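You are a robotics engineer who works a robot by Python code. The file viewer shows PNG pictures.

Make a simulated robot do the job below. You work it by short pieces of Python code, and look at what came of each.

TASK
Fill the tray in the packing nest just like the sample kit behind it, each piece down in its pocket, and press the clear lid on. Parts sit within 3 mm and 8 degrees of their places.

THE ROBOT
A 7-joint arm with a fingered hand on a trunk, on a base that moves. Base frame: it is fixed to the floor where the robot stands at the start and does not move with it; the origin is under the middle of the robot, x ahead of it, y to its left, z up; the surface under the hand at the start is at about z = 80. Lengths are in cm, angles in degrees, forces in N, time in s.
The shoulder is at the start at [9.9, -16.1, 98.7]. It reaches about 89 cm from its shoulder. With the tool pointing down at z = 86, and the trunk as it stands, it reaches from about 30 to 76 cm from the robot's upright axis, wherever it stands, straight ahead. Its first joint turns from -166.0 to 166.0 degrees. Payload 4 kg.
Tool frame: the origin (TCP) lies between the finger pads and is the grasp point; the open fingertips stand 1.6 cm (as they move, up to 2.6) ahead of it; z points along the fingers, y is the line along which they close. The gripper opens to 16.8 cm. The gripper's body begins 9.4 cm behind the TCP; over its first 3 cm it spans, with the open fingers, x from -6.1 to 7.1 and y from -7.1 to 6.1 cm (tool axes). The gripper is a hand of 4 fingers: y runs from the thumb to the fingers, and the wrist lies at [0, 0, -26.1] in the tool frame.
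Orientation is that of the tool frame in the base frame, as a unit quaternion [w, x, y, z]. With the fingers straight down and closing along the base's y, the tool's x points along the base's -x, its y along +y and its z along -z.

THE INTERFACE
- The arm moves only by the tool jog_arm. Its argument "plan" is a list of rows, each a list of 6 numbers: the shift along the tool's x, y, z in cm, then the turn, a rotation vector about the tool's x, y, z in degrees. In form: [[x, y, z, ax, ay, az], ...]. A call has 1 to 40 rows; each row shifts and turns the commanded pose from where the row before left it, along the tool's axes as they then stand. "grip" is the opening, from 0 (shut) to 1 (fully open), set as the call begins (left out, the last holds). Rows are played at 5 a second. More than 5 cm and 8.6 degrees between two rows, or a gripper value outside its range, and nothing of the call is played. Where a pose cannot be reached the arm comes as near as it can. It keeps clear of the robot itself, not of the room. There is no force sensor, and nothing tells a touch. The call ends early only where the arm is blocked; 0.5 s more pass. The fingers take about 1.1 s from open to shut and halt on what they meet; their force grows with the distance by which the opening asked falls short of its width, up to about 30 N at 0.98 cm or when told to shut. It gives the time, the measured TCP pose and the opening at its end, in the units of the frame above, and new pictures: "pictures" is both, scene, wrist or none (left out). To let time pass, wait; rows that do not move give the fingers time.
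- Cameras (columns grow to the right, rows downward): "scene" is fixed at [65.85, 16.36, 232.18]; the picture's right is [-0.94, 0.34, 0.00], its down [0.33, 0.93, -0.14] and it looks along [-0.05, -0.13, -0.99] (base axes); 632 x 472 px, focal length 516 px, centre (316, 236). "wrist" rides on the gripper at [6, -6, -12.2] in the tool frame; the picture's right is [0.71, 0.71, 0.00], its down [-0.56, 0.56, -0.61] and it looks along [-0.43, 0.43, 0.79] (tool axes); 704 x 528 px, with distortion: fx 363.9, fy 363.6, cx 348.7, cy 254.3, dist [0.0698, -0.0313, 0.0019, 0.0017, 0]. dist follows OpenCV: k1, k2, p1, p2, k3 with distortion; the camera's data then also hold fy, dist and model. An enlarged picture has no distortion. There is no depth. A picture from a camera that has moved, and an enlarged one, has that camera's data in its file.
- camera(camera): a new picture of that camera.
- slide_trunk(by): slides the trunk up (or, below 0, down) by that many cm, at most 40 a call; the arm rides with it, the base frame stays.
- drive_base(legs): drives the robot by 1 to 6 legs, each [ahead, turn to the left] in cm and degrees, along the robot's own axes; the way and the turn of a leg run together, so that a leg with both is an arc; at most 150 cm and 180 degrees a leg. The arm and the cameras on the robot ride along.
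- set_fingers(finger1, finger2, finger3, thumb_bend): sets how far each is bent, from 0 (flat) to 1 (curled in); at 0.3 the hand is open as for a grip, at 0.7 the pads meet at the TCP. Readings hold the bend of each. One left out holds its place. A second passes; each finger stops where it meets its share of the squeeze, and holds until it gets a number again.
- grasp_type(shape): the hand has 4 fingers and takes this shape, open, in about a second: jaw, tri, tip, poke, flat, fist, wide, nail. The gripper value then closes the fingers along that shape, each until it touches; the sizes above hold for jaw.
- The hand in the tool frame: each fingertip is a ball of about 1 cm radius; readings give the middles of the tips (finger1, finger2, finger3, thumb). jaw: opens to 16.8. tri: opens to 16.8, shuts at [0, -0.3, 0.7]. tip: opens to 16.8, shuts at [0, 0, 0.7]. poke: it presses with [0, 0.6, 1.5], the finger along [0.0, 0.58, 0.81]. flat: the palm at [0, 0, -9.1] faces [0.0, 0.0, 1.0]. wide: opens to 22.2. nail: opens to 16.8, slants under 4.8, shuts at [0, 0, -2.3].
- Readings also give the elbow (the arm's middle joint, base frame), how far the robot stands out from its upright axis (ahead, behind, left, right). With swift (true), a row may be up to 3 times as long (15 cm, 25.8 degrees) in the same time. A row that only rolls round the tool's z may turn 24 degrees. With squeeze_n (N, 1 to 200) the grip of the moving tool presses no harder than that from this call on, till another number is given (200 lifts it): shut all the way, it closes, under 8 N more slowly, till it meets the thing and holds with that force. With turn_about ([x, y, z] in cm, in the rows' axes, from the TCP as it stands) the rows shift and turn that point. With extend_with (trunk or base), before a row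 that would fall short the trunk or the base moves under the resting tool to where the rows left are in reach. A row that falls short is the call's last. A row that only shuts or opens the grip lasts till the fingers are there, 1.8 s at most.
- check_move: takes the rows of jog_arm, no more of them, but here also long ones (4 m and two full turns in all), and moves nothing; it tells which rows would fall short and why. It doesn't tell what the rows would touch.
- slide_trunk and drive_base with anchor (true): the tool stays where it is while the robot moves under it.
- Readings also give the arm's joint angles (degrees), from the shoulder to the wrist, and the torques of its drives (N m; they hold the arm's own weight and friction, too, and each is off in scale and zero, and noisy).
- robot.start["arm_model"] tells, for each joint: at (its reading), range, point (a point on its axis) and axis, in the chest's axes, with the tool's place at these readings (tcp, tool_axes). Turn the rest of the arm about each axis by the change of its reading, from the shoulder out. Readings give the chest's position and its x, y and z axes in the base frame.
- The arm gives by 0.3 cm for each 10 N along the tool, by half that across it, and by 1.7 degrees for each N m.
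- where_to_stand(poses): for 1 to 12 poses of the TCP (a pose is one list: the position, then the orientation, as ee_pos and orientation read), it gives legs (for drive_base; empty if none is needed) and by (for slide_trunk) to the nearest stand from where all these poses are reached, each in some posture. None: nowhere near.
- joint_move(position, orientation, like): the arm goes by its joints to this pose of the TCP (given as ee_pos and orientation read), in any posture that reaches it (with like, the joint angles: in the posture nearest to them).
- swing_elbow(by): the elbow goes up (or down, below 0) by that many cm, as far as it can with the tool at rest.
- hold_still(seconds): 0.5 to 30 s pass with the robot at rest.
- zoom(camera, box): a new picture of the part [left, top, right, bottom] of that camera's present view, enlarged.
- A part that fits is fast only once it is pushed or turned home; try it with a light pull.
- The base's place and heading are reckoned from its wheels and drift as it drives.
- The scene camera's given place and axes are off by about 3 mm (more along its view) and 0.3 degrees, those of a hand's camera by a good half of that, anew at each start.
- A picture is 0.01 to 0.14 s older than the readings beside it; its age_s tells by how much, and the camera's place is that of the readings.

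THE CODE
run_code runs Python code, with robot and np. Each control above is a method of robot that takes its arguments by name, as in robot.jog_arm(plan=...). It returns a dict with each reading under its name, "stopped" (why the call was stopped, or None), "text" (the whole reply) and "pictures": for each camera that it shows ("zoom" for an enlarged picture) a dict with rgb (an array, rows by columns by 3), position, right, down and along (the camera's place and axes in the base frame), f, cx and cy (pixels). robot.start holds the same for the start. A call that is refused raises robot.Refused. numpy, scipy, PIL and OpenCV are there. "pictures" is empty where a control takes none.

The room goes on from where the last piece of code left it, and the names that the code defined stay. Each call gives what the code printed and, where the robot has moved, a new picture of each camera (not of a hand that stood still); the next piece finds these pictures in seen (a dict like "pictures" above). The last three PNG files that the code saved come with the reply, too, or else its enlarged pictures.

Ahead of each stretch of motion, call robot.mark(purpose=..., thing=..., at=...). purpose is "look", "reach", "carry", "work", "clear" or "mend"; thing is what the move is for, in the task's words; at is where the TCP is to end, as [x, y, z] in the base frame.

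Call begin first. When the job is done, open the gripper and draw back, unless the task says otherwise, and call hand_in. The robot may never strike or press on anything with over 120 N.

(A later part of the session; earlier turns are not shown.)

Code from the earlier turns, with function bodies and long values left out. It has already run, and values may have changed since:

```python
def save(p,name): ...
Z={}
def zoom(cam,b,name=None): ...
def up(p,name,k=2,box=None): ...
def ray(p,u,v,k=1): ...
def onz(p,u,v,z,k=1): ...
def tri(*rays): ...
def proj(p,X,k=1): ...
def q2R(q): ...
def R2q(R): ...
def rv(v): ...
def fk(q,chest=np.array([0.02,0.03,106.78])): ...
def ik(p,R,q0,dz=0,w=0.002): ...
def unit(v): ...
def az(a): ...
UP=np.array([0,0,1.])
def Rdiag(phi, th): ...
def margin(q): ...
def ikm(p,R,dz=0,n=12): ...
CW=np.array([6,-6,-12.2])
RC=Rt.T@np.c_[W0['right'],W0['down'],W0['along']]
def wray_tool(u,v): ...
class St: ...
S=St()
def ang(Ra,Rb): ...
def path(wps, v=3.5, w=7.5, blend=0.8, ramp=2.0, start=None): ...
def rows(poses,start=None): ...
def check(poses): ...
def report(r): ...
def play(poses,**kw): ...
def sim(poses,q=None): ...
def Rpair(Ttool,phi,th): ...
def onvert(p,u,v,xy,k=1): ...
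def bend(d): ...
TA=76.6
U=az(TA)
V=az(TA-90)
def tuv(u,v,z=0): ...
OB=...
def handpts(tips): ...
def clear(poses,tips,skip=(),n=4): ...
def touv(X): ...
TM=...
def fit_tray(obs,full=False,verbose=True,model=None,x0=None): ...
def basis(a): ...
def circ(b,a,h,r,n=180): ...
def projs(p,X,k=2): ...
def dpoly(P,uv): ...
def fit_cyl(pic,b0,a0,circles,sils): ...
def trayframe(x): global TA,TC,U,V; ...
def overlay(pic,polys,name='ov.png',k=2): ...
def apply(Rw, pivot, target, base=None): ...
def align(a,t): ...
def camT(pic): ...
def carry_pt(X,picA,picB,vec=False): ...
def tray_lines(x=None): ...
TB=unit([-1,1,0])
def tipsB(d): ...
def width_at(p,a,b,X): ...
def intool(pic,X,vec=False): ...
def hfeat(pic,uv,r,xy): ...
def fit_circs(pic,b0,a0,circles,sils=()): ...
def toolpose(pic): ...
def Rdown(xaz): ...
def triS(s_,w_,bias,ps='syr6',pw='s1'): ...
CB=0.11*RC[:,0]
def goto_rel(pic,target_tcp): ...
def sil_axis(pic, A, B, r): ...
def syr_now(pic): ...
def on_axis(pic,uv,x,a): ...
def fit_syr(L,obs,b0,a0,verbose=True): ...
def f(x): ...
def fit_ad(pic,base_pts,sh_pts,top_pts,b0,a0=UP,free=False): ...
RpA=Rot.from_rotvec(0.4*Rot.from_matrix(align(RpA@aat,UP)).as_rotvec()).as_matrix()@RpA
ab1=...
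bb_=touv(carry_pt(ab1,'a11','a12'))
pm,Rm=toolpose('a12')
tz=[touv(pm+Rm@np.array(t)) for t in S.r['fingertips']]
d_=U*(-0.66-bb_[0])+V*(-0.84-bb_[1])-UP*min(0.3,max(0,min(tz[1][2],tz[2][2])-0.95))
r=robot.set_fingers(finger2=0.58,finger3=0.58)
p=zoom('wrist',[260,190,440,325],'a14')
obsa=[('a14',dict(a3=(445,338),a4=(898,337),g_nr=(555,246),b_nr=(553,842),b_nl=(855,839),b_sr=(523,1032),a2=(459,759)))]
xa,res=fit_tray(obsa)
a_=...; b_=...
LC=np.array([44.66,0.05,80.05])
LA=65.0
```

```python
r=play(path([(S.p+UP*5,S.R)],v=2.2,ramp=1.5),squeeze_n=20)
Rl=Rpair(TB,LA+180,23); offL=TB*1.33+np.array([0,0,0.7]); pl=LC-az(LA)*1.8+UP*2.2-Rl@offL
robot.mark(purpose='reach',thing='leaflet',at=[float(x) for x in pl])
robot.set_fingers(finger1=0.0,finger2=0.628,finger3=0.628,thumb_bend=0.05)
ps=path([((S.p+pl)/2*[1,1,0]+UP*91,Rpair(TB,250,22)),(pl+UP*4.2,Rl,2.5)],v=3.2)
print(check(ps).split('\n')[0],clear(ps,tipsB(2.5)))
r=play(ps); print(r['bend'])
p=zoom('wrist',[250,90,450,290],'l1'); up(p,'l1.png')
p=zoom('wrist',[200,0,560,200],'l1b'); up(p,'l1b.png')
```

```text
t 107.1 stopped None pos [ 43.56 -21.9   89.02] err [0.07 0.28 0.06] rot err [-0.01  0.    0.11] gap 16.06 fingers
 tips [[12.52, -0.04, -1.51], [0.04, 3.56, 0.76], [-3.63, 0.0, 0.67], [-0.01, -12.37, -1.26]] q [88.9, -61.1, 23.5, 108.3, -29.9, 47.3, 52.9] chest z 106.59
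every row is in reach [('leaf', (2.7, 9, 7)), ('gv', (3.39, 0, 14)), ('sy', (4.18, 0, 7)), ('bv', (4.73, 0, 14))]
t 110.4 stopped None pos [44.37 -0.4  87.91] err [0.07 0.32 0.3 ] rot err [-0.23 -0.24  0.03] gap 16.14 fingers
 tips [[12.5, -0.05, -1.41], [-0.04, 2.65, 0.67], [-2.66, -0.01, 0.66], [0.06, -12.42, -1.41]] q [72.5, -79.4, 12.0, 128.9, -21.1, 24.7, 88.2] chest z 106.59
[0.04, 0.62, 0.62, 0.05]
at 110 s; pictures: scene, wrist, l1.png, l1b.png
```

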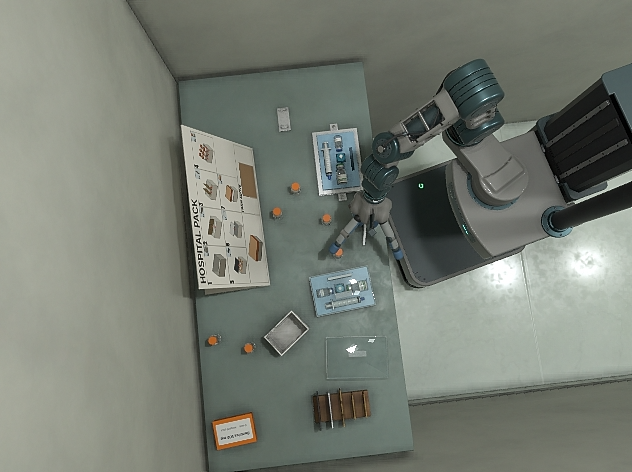

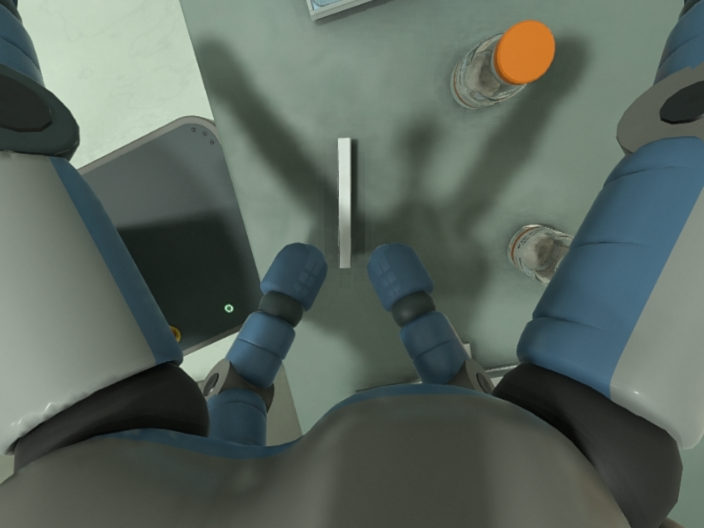

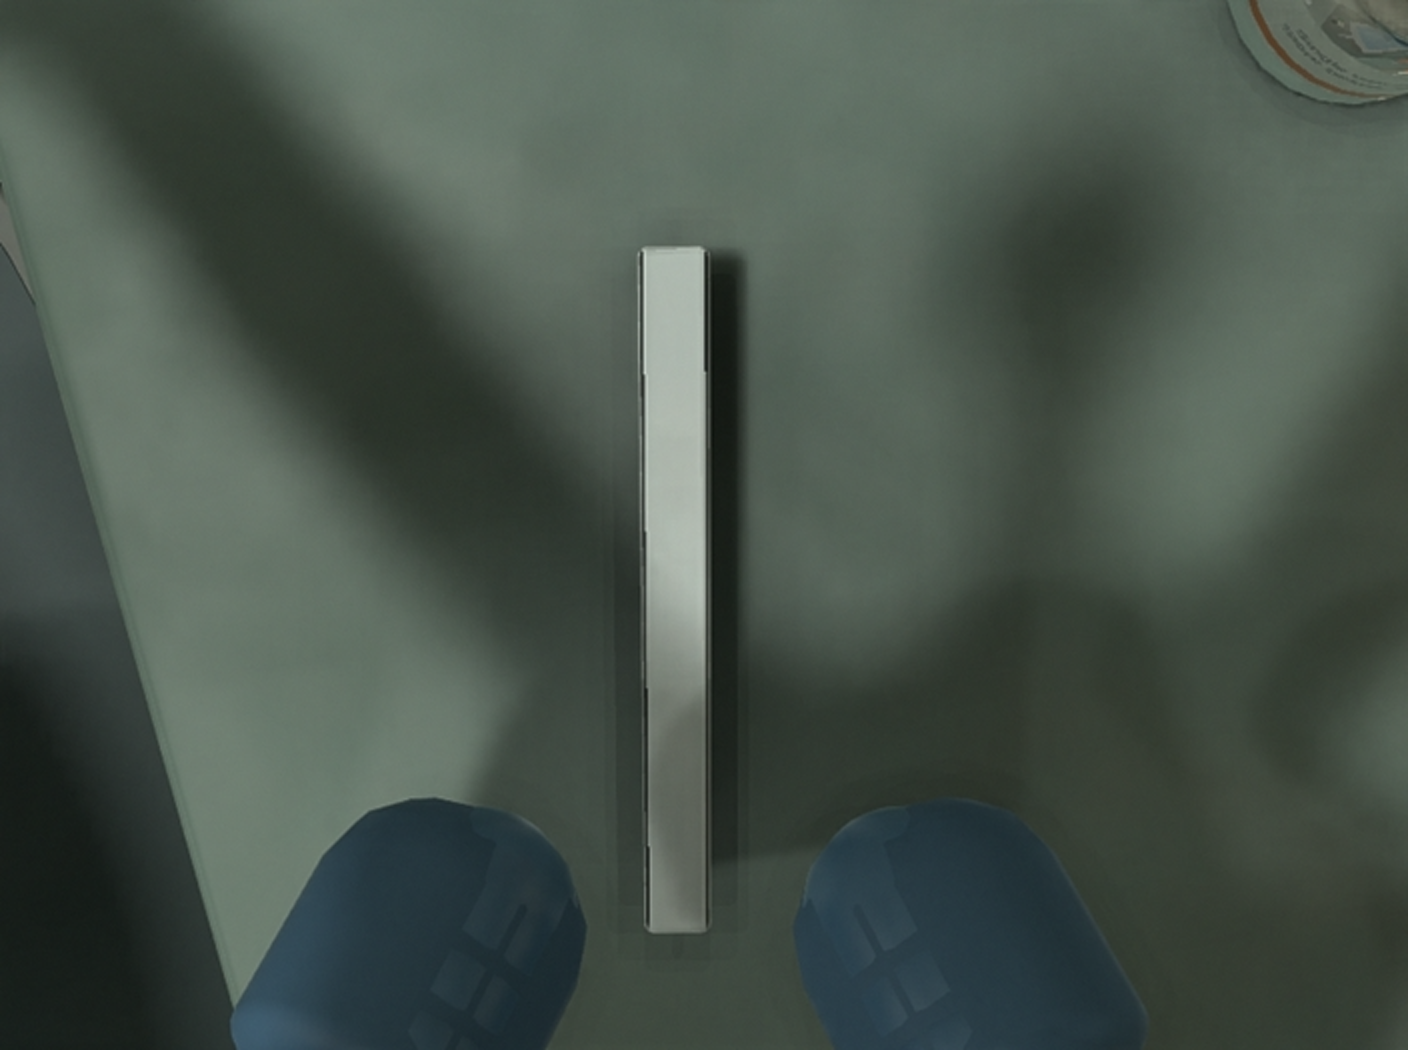

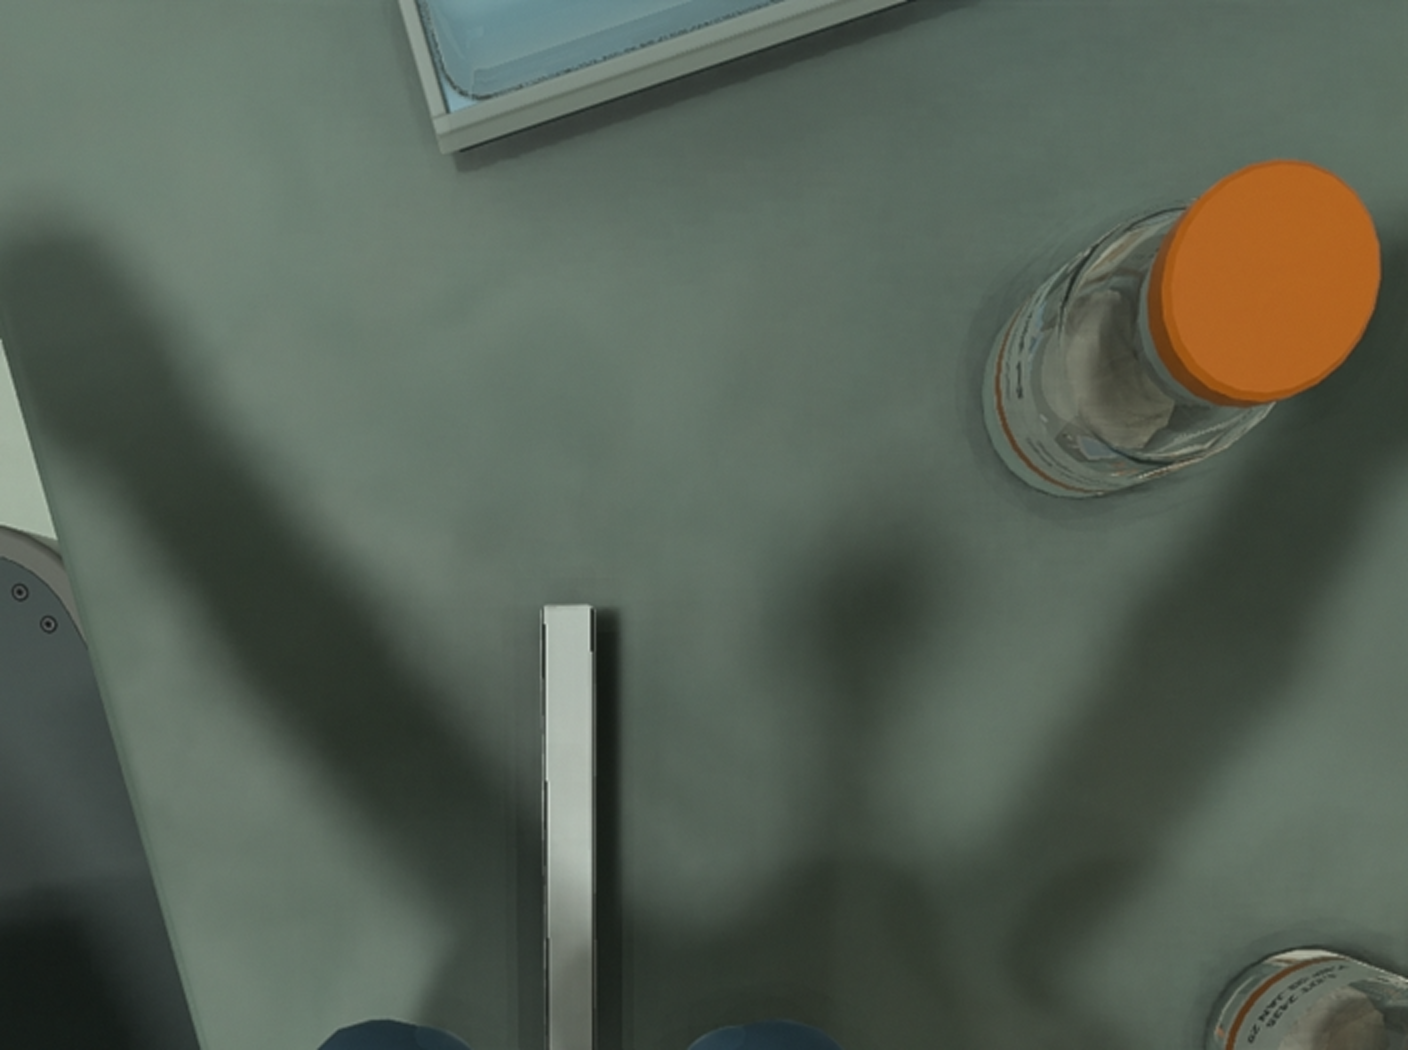

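```python
print('len',np.linalg.norm(onz(Z['leaf6'],680,491,82.8,2)-onz(Z['leaf6'],657,811,82.8,2)),np.linalg.norm(onz(Z['kit6'],410,269,83.5,2)-onz(Z['kit6'],784,193,83.5,2)))
for z in (82.7,82.8,82.9):
    e1_=onz(Z['l1'],674,247,z,2); e2_=onz(Z['l1'],678,934,z,2); print(z,e1_,e2_,np.linalg.norm(e1_-e2_),np.degrees(np.arctan2(*(e1_-e2_)[1::-1])),width_at(Z['l1'],(638,260),(710,260),e1_))
print('o4',onz(Z['l1b'],1272,275,86.0,2))
```

```text
len 7.043337162096514 6.987280868510412
82.7 [45.93  3.3  82.7 ] [42.97 -3.08 82.7 ] 7.030364456883712 65.09403483738748 0.7044383822535445
82.8 [45.93  3.3  82.8 ] [42.98 -3.05 82.8 ] 6.994749642005882 65.0940348373875 0.7008697987568195
82.9 [45.93  3.29 82.9 ] [42.99 -3.02 82.9 ] 6.959134827128051 65.09403483738745 0.697301215260094
o4 [53.82  3.01 86.  ]
at 110 s; pictures: none, as the robot has not moved
```

```python
e1_=onz(Z['l1'],674,247,82.8,2); e2_=onz(Z['l1'],678,934,82.8,2); LC=(e1_+e2_)/2
tgt=goto_rel('l1',LC-az(LA)*1.9-UP*0.55-Rl@offL); print(tgt-S.p)
r=play(path([(tgt+UP*1.5,Rl),(tgt,Rl)],v=1.2),squeeze_n=10)
p=zoom('wrist',[250,90,450,300],'l2'); up(p,'l2.png')
```

```text
[-0.27 -0.38 -4.49]
t 111.9 stopped None pos [44.03 -1.02 83.39] err [-0.    0.08  0.26] rot err [-0.14 -0.24  0.16] gap 16.14 fingers
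 tips [[12.5, -0.05, -1.41], [-0.04, 2.65, 0.67], [-2.66, -0.01, 0.66], [0.06, -12.42, -1.41]] q [80.1, -86.8, 23.5, 125.6, -20.1, 17.1, 84.9] chest z 107.14
at 112 s; pictures: scene, wrist, l2.png
```

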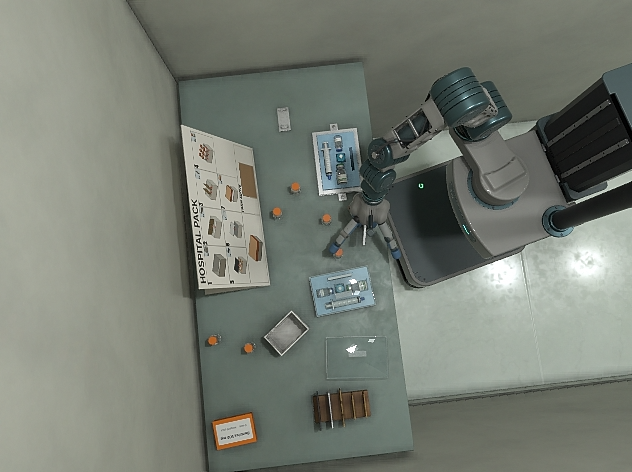

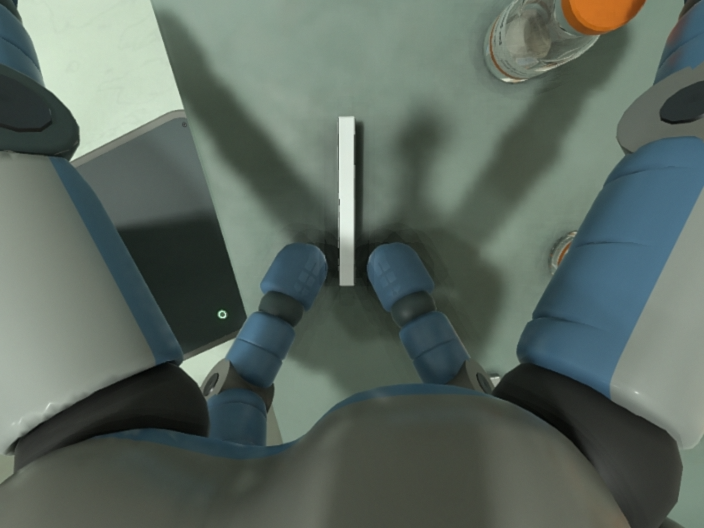

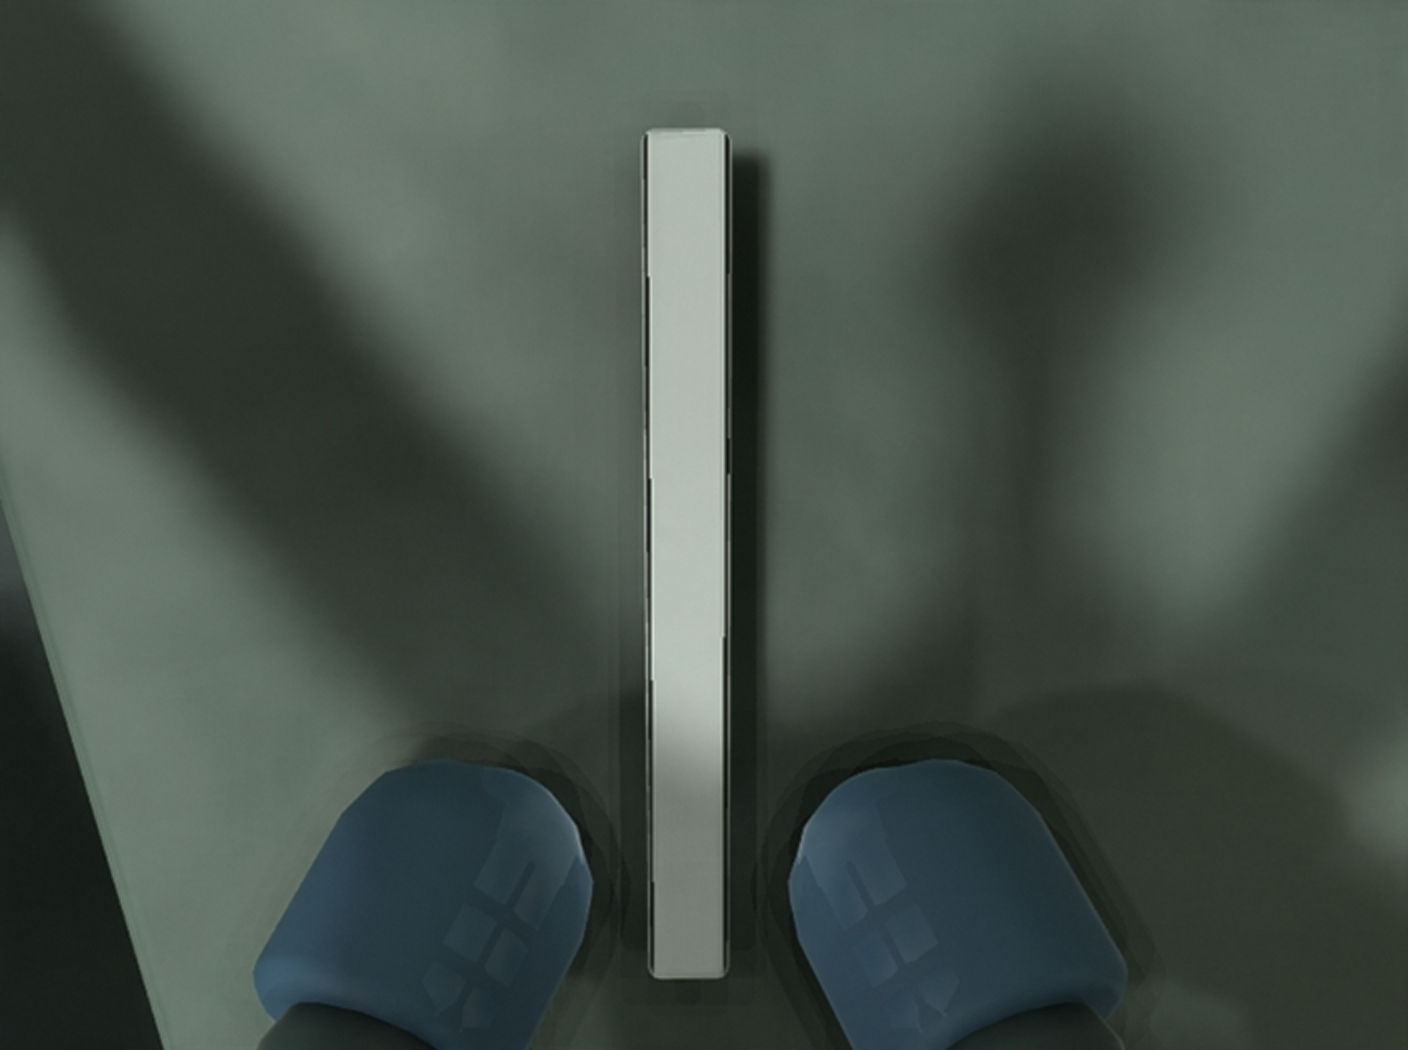

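```python
import inspect
print(S.p, R2q(S.R))
for k in S.r:
    if k not in ('pictures','text'): print(k, S.r[k])
print(TM)
print(OB.keys())
r=robot.camera(camera='wrist')
up(r['pictures']['wrist'],'w.png')
```

```text
[44.03 -1.1  83.13] [-0.16331265104352075, 0.9650374464787909, 0.1701621392082122, 0.11435274934568501]
stopped None
clock 111.9
ee_pos [44.03, -1.02, 83.39]
orientation [-0.162, 0.965, 0.172, 0.116]
finger_gap 16.14
shape fingers
bend [0.04, 0.62, 0.62, 0.05]
fingertips [[12.5, -0.05, -1.41], [-0.04, 2.65, 0.67], [-2.66, -0.01, 0.66], [0.06, -12.42, -1.41]]
joint angles [80.1, -86.8, 23.5, 125.6, -20.1, 17.1, 84.9]
joint torques [-0.05, -0.48, -11.17, -4.68, -0.74, -0.57, -0.05]
elbow [22.77, -14.45, 129.79]
joints allow a turn about the tool's z of [90.0, -250.0]
trunk travel left (down, up) [-55.1, 3.9]
robot x, y, heading [-0.28, -0.06, -0.0]
stands out [56.9, 25.5, 26.7, 26.7]
chest position [0.05, 0.01, 107.14]
chest axes [[1.0, 0.0, 0.0], [0.0, 1.0, 0.0], [0.0, 0.0, 1.0]]
{'trb': (8.51, -5.62), 'tlb': (8.51, 5.62), 'trt': (-8.51, -5.62), 'tlt': (-8.51, 5.62), 'gl': (7.48, 1.17), 'gr': (7.48, -1.87), 'g_nl': (1.3, 0.85), 'g_nr': (1.3, -1.52), 'g_sl': (3.05, 1.17), 'g_sr': (3.05, -1.87), 'a1': (-2.07, 0.57), 'a2': (-2.07, -2.21), 'a3': (0.7, -2.21), 'a4': (0.7, 0.57), 'bl': (-7.51, 0.58), 'br': (-7.51, -1.8), 'b_sl': (-4.03, 0.58), 'b_sr': (-4.03, -1.8), 'b_nl': (-2.65, 0.33), 'b_nr': (-2.65, -1.55), 'l1': (-3.61, -3.7), 'l2': (-3.61, -4.58), 'l3': (3.61, -4.58), 'l4': (3.61, -3.7), 's1': (-5.82, 4.28), 's2': (-5.82, 2.48), 's3': (5.84, 3.88), 's4': (5.84, 2.88), 's5': (4.54, 4.28), 's6': (4.54, 2.48), 'fl1': (-3.91, 4.97), 'fl2': (-3.38, 4.97), 'fl3': (-3.91, 1.79), 'fl4': (-3.38, 1.79)}
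dict_keys(['nest', 'tray', 'o1', 'o2', 'o3', 'o4', 'o5', 'o6', 'leaf', 'sample', 'srib', 'box', 'lid', 'lrib', 'rack', 'syr', 'adapter', 'olid', 'dark', 'white', 'br', 'gv', 'bv', 'sy'])
at 112 s; pictures: w.png
```

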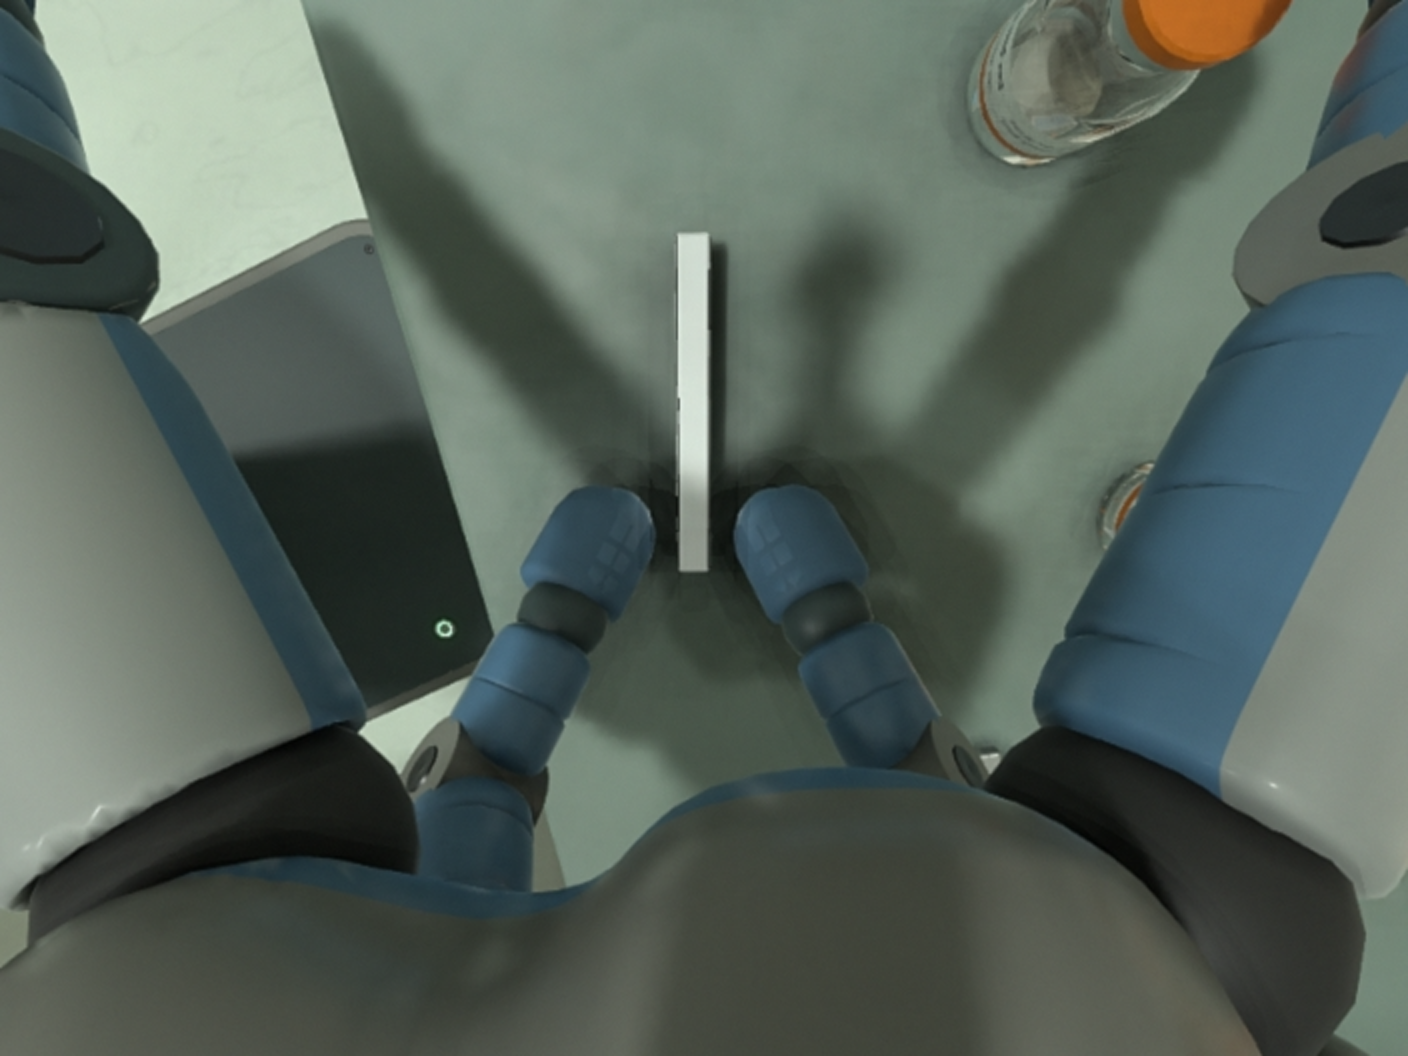

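```python
r=robot.set_fingers(finger1=0.0,thumb_bend=0.05,finger2=0.678,finger3=0.678); S.r=r; report(r); print(r['bend'])
r=robot.hold_still(seconds=0.6); S.r=r; report(r); print(r['bend'])
zoom('wrist',[250,90,450,300],'l3'); up(Z['l3'],'l3u.png')
```

```text
t 113.2 stopped None pos [44.04 -1.03 83.41] err [0.01 0.07 0.28] rot err [-0.23 -0.24  0.03] gap 16.14 fingers
 tips [[12.5, -0.05, -1.41], [-0.01, 1.83, 0.81], [-1.78, -0.08, 0.75], [0.06, -12.42, -1.41]] q [80.1, -86.8, 23.5, 125.6, -20.1, 17.1, 84.9] chest z 107.14
[0.04, 0.66, 0.66, 0.05]
t 113.8 stopped None pos [44.04 -1.03 83.42] err [0.01 0.07 0.29] rot err [-0.23 -0.24  0.03] gap 16.14 fingers
 tips [[12.5, -0.05, -1.41], [0.01, 1.63, 0.82], [-1.58, 0.0, 0.68], [0.06, -12.42, -1.41]] q [80.1, -86.8, 23.5, 125.6, -20.1, 17.1, 84.9] chest z 107.14
[0.04, 0.67, 0.67, 0.05]
at 114 s; pictures: scene, wrist, l3.png, l3u.png
```

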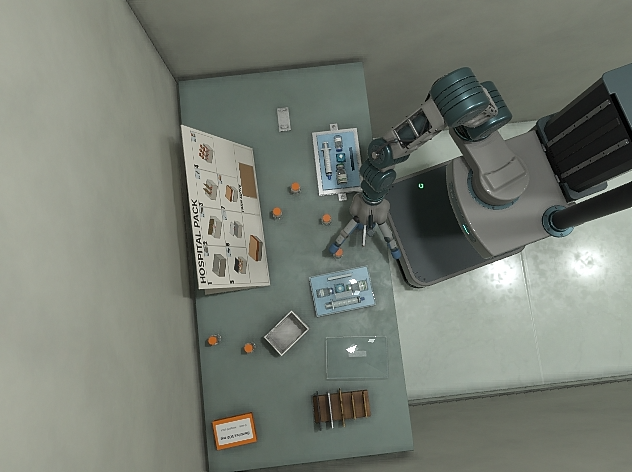

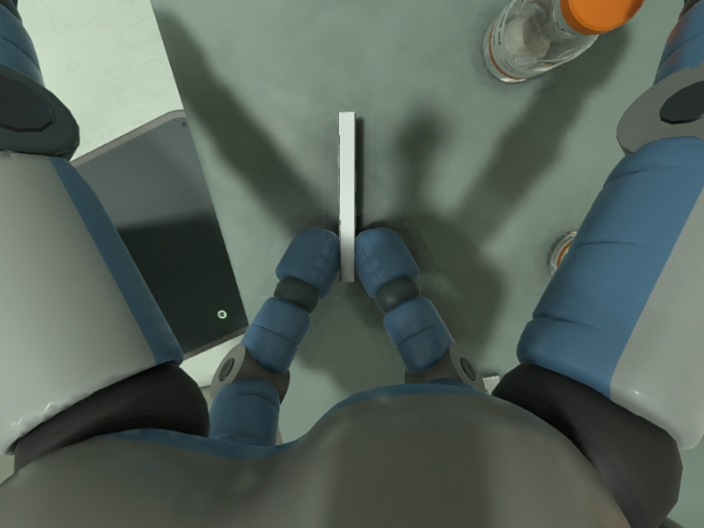

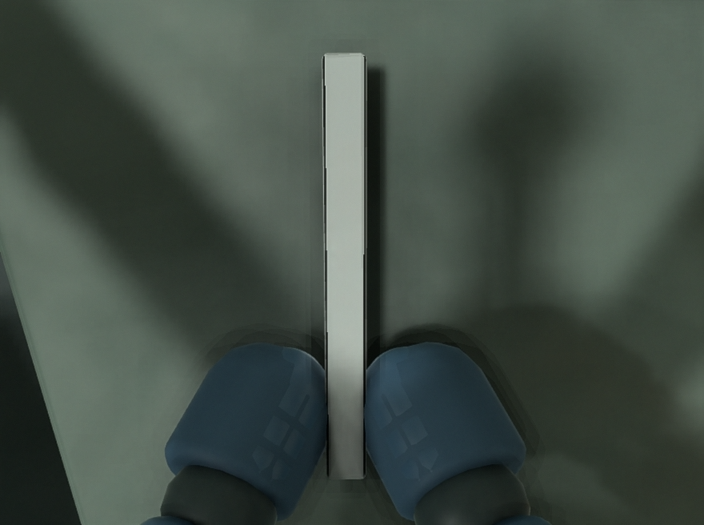

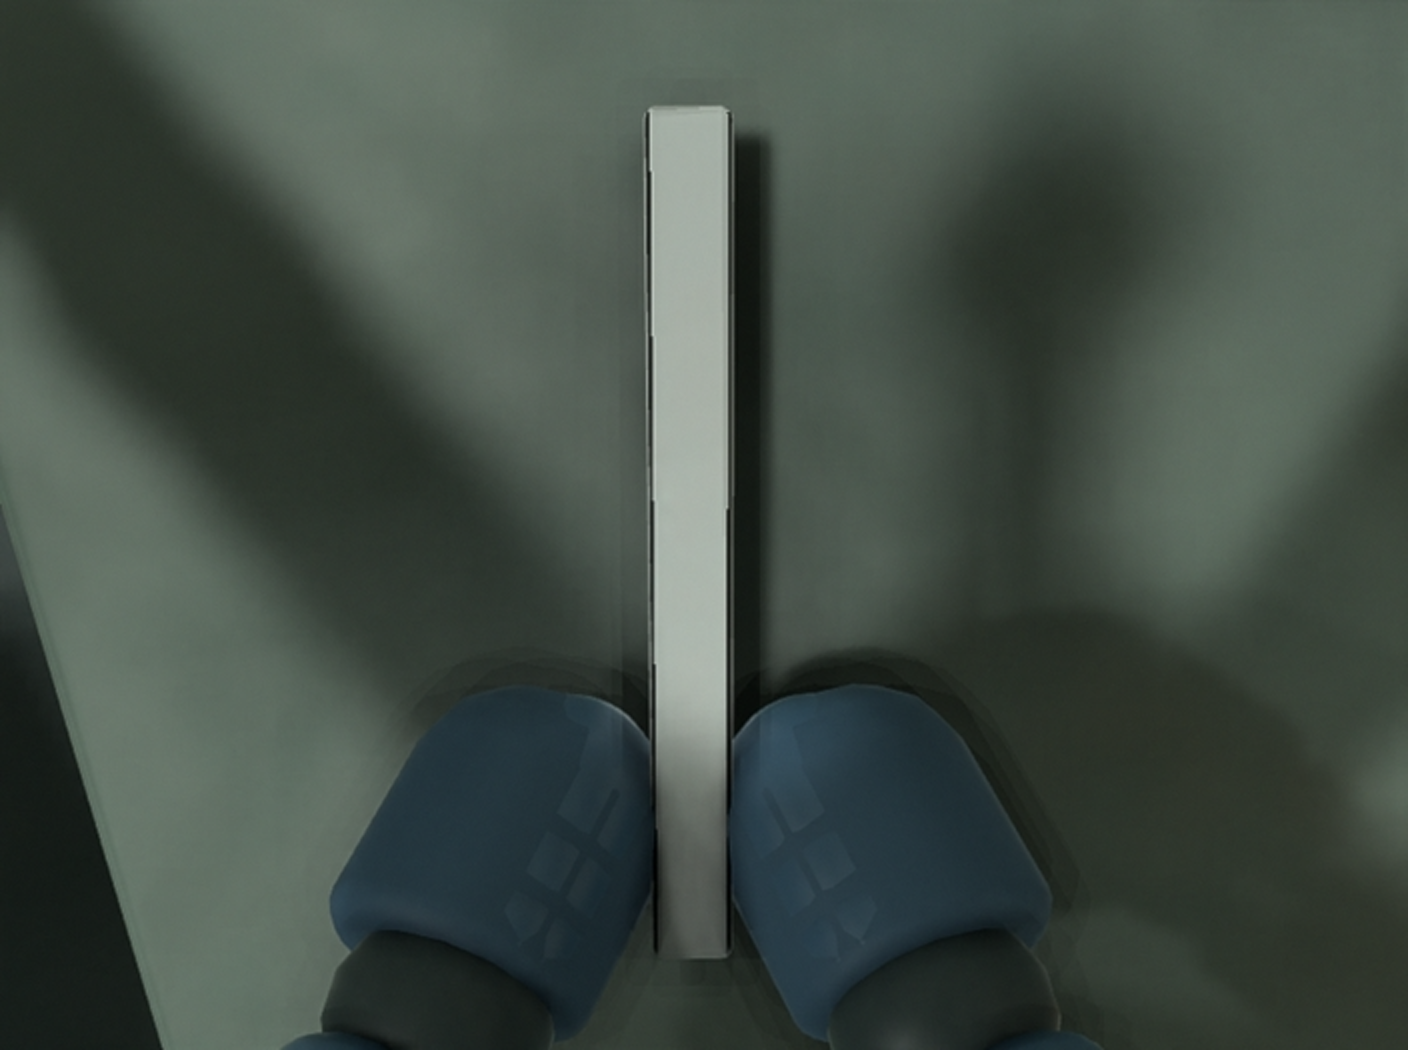

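```python
for nm,px in (('l2',[(644,128),(729,128),(727,978),(650,978)]),('l3',[(648,108),(730,108),(729,958),(655,958)])):
    P=np.array([onz(Z[nm],p,82.8,2) if 'k' in inspect.signature(onz).parameters else None for p in px])
    print(nm,P.round(2).tolist(), np.linalg.norm((P[0]+P[1])/2-(P[2]+P[3])/2), np.linalg.norm(P[0]-P[1]),np.linalg.norm(P[2]-P[3]))
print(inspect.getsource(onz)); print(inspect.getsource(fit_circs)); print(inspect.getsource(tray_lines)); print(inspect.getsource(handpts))
for k,v in OB.items(): print(k,v)
print(CB,CW,RC)
```

```text
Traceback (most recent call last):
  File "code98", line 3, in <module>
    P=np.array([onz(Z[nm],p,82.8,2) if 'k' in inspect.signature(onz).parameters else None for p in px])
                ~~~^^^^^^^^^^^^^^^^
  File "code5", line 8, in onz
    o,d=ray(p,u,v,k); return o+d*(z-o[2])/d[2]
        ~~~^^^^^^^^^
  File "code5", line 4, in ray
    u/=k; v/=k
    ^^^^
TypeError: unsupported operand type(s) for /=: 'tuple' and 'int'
at 114 s; pictures: none, as the robot has not moved
```

```python
for nm,px in (('l2',[(644,128),(729,128),(727,978),(650,978)]),('l3',[(648,108),(730,108),(729,958),(655,958)])):
    P=np.array([onz(Z[nm],p[0],p[1],82.8,2) for p in px])
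    print(nm,P.round(2).tolist(), np.linalg.norm((P[0]+P[1])/2-(P[2]+P[3])/2), np.linalg.norm(P[0]-P[1]),np.linalg.norm(P[2]-P[3]))
for k,v in OB.items(): print(k,v)
print(CB,CW,RC)
```

```text
l2 [[45.5, 3.4, 82.8], [46.09, 3.12, 82.8], [43.16, -3.19, 82.8], [42.56, -2.9, 82.8]] 6.956772011572801 0.6563772392052802 0.6702604953792053
l3 [[45.6, 3.5, 82.8], [46.17, 3.23, 82.8], [43.26, -3.06, 82.8], [42.68, -2.79, 82.8]] 6.931273897894794 0.6328236754396114 0.6435413044175763
nest ((44.0, -23.5), 10.1, 7.2, np.float64(76.4863380051922), 81.15)
tray ((44.0, -23.5), 8.5, 5.62, np.float64(76.4863380051922), 81.78)
o1 ((59.6, -18.8), 1.5, 1.5, 0, 86)
o2 ((67, -13.6), 1.5, 1.5, 0, 86)
o3 ((54.0, -7.4), 1.5, 1.5, 0, 86)
o4 ((54.2, 2.9), 1.5, 1.5, 0, 86)
o5 ((87.1, 19.7), 1.5, 1.5, 0, 86)
o6 ((95.9, 14.5), 1.5, 1.5, 0, 86)
leaf ((44.8, 0.1), 3.5, 0.4, 65, 82.8)
sample ((56.7, 13.6), 8.8, 5.9, 171.4, 84.3)
srib ((56.7, 13.6), 2.6, 0.8, 171.4, 85.5)
box ((np.float64(75.59800880247684), np.float64(19.49738833715609)), np.float64(5.241042664887814), np.float64(3.4865593216337567), np.float64(23.7740080493519), 87.2)
lid ((59.3, 32.8), 8.8, 5.9, 161.5, 83.3)
lrib ((59.3, 32.8), 2.6, 0.8, 161.5, 84.5)
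rack ((67.5, 44), 7.5, 3.6, 165, 85.8)
syr ((55.2, -42.5), 4, 1.8, 76.38, 82)
adapter ((75.3, 30.1), 1.3, 1.3, 0, 83.1)
olid ((98.5, 42), 5.8, 4, 170, 83)
dark ((np.float64(74.38365253573812), np.float64(42.57318670131115)), np.float64(4.8156808496728685), 0.2, np.float64(76.62726138743011), np.float64(86.81071194132645))
white ((np.float64(71.25930045483884), np.float64(43.3537536188086)), np.float64(4.622518828845879), 0.2, np.float64(76.47651974477292), np.float64(86.24376131002649))
br ((np.float64(68.14205245328996), np.float64(44.0643098811335)), np.float64(4.916985961895649), 0.2, np.float64(76.66471200077602), np.float64(85.19854079848102))
gv ((np.float64(44.61596045806913), np.float64(-19.121314528346396)), 3, 1.3, 76.38, 83.6)
bv ((np.float64(42.135917659697476), np.float64(-28.295293366246824)), 2.35, 1, 76.38, 83.2)
sy ((np.float64(47.204950551137514), np.float64(-24.275927054811767)), 5.8, 0.8, 76.38, 83.0)
[0.08 0.08 0.  ] [  6.   -6.  -12.2] [[ 0.71 -0.56 -0.43]
 [ 0.71  0.56  0.43]
 [ 0.   -0.61  0.79]]
at 114 s; pictures: none, as the robot has not moved
```

```python
P=np.array([onz(Z['l3'],p[0],p[1],82.8,2) for p in [(648,108),(730,108),(729,958),(655,958)]])
LC=P.mean(0); Ld=unit((P[0]+P[1])-(P[2]+P[3])); LAz=np.degrees(np.arctan2(Ld[1],Ld[0]))
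pm,Rm=toolpose('l3' if False else 'l3') if False else toolpose('l3')
Lt=intool('l3',LC); print(LC,LAz,Lt)
Rs=rv([0,0,TA-LAz])@S.R
tgt=tuv(0,-4.14,1.8)
pS=tgt-rv([0,0,TA-LAz])@(LC-S.p); print('slot tcp',pS)
tips=np.array(S.r['fingertips']); print([touv(pS+Rs@t).round(2) for t in tips])
p_up=S.p+UP*3.0
ps=path([(p_up,S.R,1.2),(pS+UP*2.0,Rs)])
print(clear(ps,tips,skip=('leaf',),n=6), sim(ps)); print(check(ps))
robot.mark(purpose='carry',thing='leaflet',at=[float(x) for x in pS])
r=play(path([(S.p+UP*2.6,S.R)],v=1.0))
zoom('wrist',[250,90,450,300],'l4'); up(Z['l4'],'l4u.png')
```

```text
[44.43  0.22 82.8 ] 65.11406505200809 [ 0.62 -0.71  0.98]
slot tcp [ 39.77 -23.85  83.92]
[array([6.24, 4.87, 6.89]), array([-2.1 , -2.79,  0.93]), array([-2.12, -5.06,  1.07]), array([  6.23, -12.67,   6.87])]
[('gv', (0.78, 9, 7)), ('bv', (1.04, 11, 7)), ('o4', (1.17, 0, 0)), ('table', (1.2, 0, 7)), ('tray', (1.94, 11, 7)), ('nest', (2.57, 11, 7))] (array([ 96., -62.,  29., 109., -32.,  46.,  47.]), np.float64(0.0))
every row is in reach
fingertips at the last pose, as now bent (base frame): [[50.2, -18.4, 90.8], [40.7, -24.7, 84.9], [38.5, -24.2, 85.0], [33.1, -14.3, 90.8]]
t 115.2 stopped None pos [44.07 -0.92 85.98] err [0.04 0.18 0.25] rot err [-0.23 -0.24  0.03] gap 16.14 fingers
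 tips [[12.5, -0.05, -1.41], [-0.06, 1.56, 0.68], [-1.58, 0.0, 0.68], [0.06, -12.42, -1.41]] q [79.7, -86.5, 19.0, 125.5, -20.6, 21.4, 86.7] chest z 107.14
at 115 s; pictures: scene, wrist, l4.png, l4u.png
```

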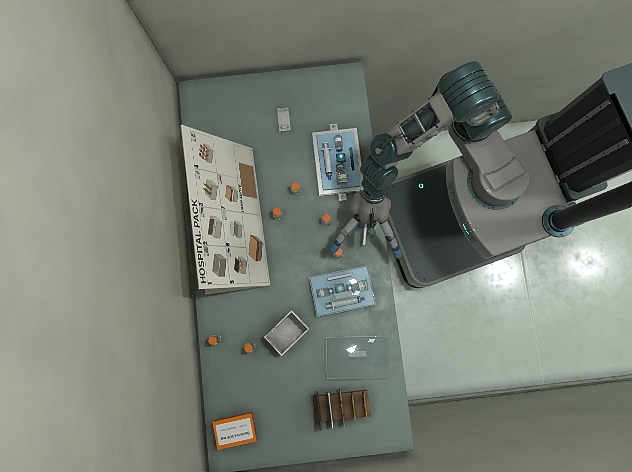

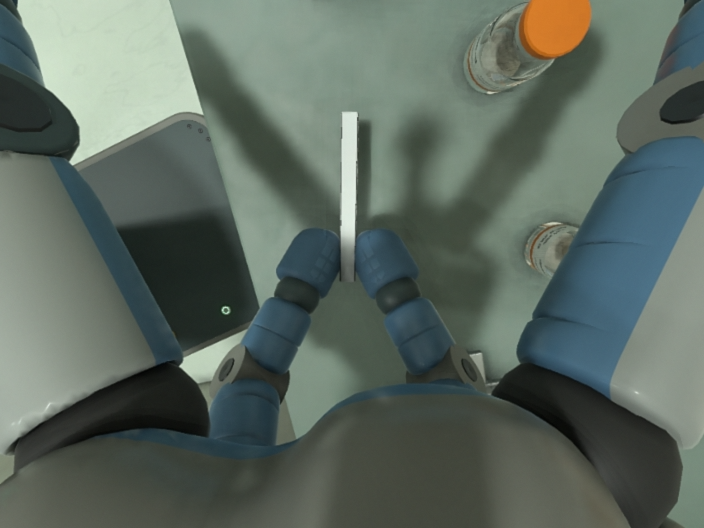

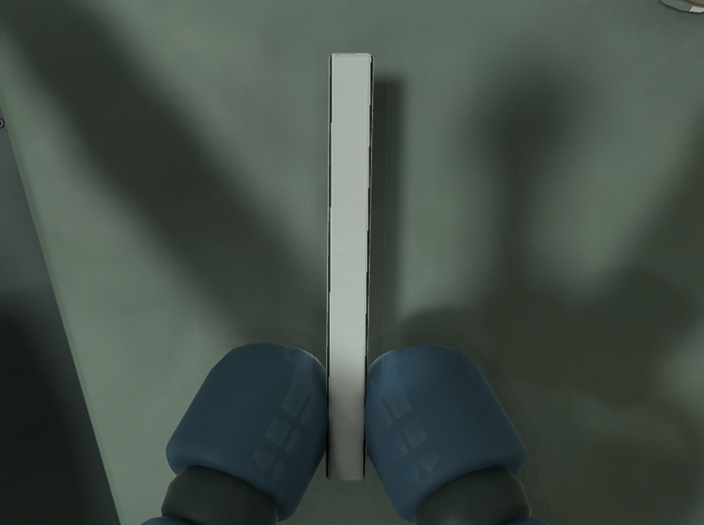

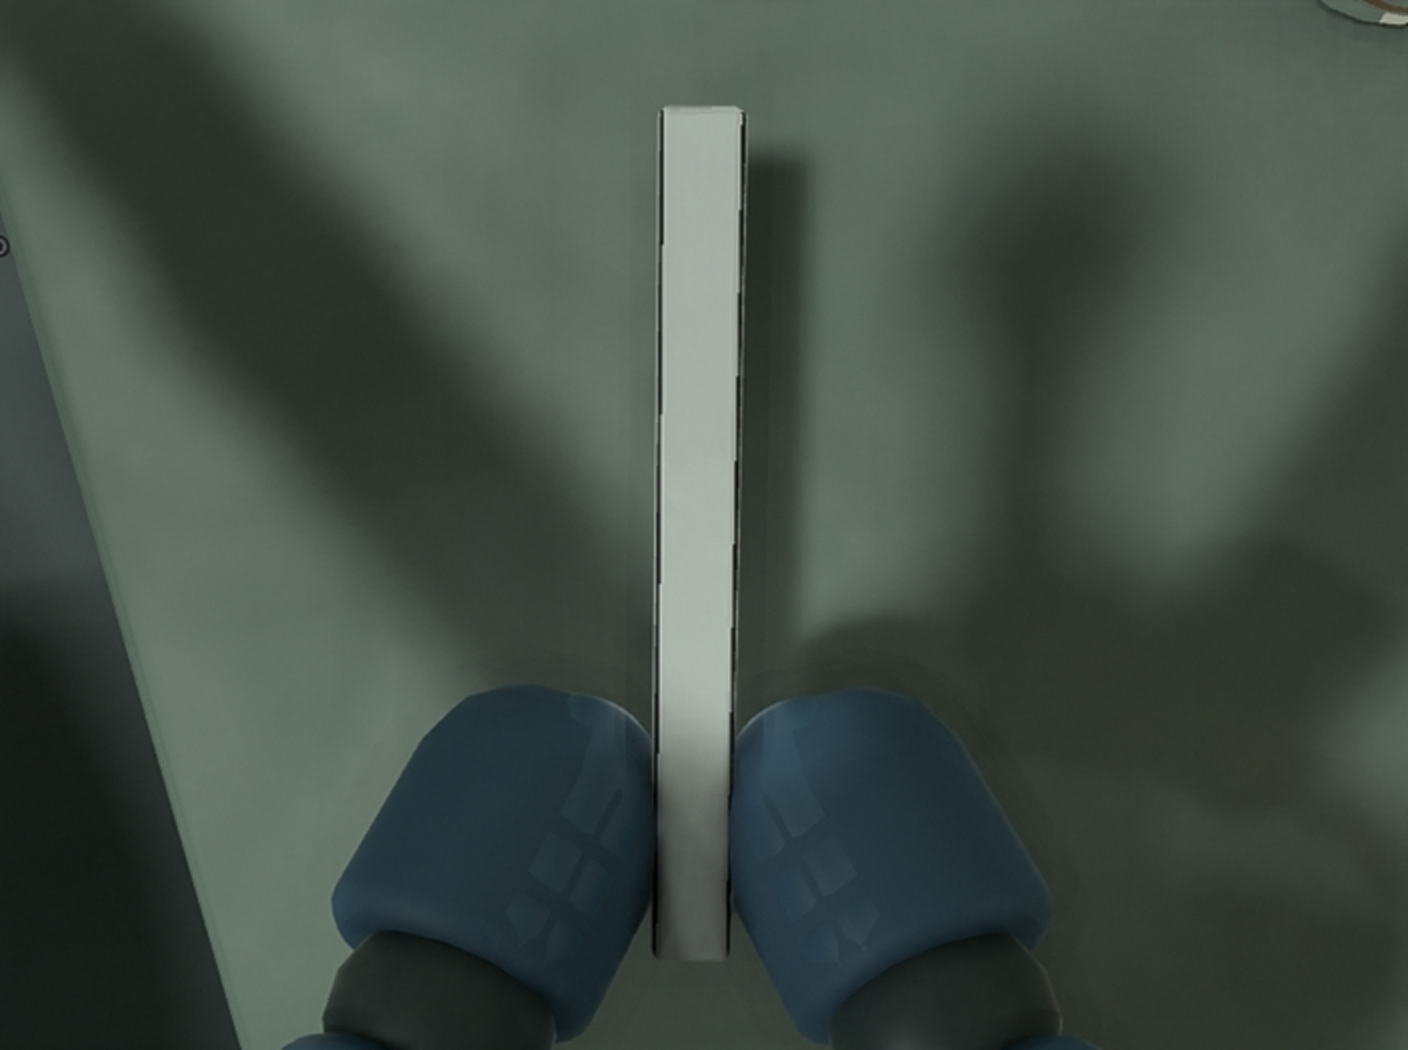

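```python
pm3,_=toolpose('l3'); pm4,_=toolpose('l4')
ztop=82.8+pm4[2]-pm3[2]
P=np.array([onz(Z['l4'],p[0],p[1],ztop,2) for p in [(661,108),(743,108),(728,960),(654,960)]])
LC=P.mean(0); Ld=unit((P[0]+P[1])-(P[2]+P[3])); LAz=np.degrees(np.arctan2(Ld[1],Ld[0])); print(LC,LAz,np.linalg.norm((P[0]+P[1])-(P[2]+P[3]))/2)
Y=rv([0,0,TA-LAz]); Rs=Y@S.R
pS=tuv(0,-4.14,1.8)-Y@(LC-S.p); print(pS)
ph=pS+UP*2.0
mid=(S.p+ph)/2+UP*1.0-V*0.3
ps=path([(mid,rv([0,0,(TA-LAz)*0.6])@S.R),(ph,Rs)],v=3.0,blend=1.5,ramp=2.5)
print(clear(ps,tips,skip=('leaf',),n=6), sim(ps),len(ps))
r=play(ps)
zoom('wrist',[190,70,510,310],'l5'); up(Z['l5'],'l5u.png')
```

```text
[44.53  0.31 85.35] 64.23141741678516 6.9513652723830095
[ 39.71 -23.96  83.97]
[('bv', (1.06, 10, 7)), ('gv', (1.17, 7, 7)), ('tray', (1.98, 10, 7)), ('nest', (2.61, 10, 7)), ('o4', (3.55, 0, 0)), ('table', (3.58, 0, 7))] (array([ 95., -61.,  29., 109., -32.,  46.,  46.]), np.float64(0.0)) 11
t 117.7 stopped None pos [ 39.91 -23.86  86.06] err [0.2  0.1  0.09] rot err [ 0.07 -0.09  0.22] gap 16.14 fingers
 tips [[12.5, -0.05, -1.41], [-0.06, 1.56, 0.68], [-1.58, 0.0, 0.68], [0.06, -12.42, -1.41]] q [94.3, -60.5, 29.2, 109.1, -31.5, 45.7, 46.1] chest z 107.17
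at 118 s; pictures: scene, wrist, l5.png, l5u.png
```

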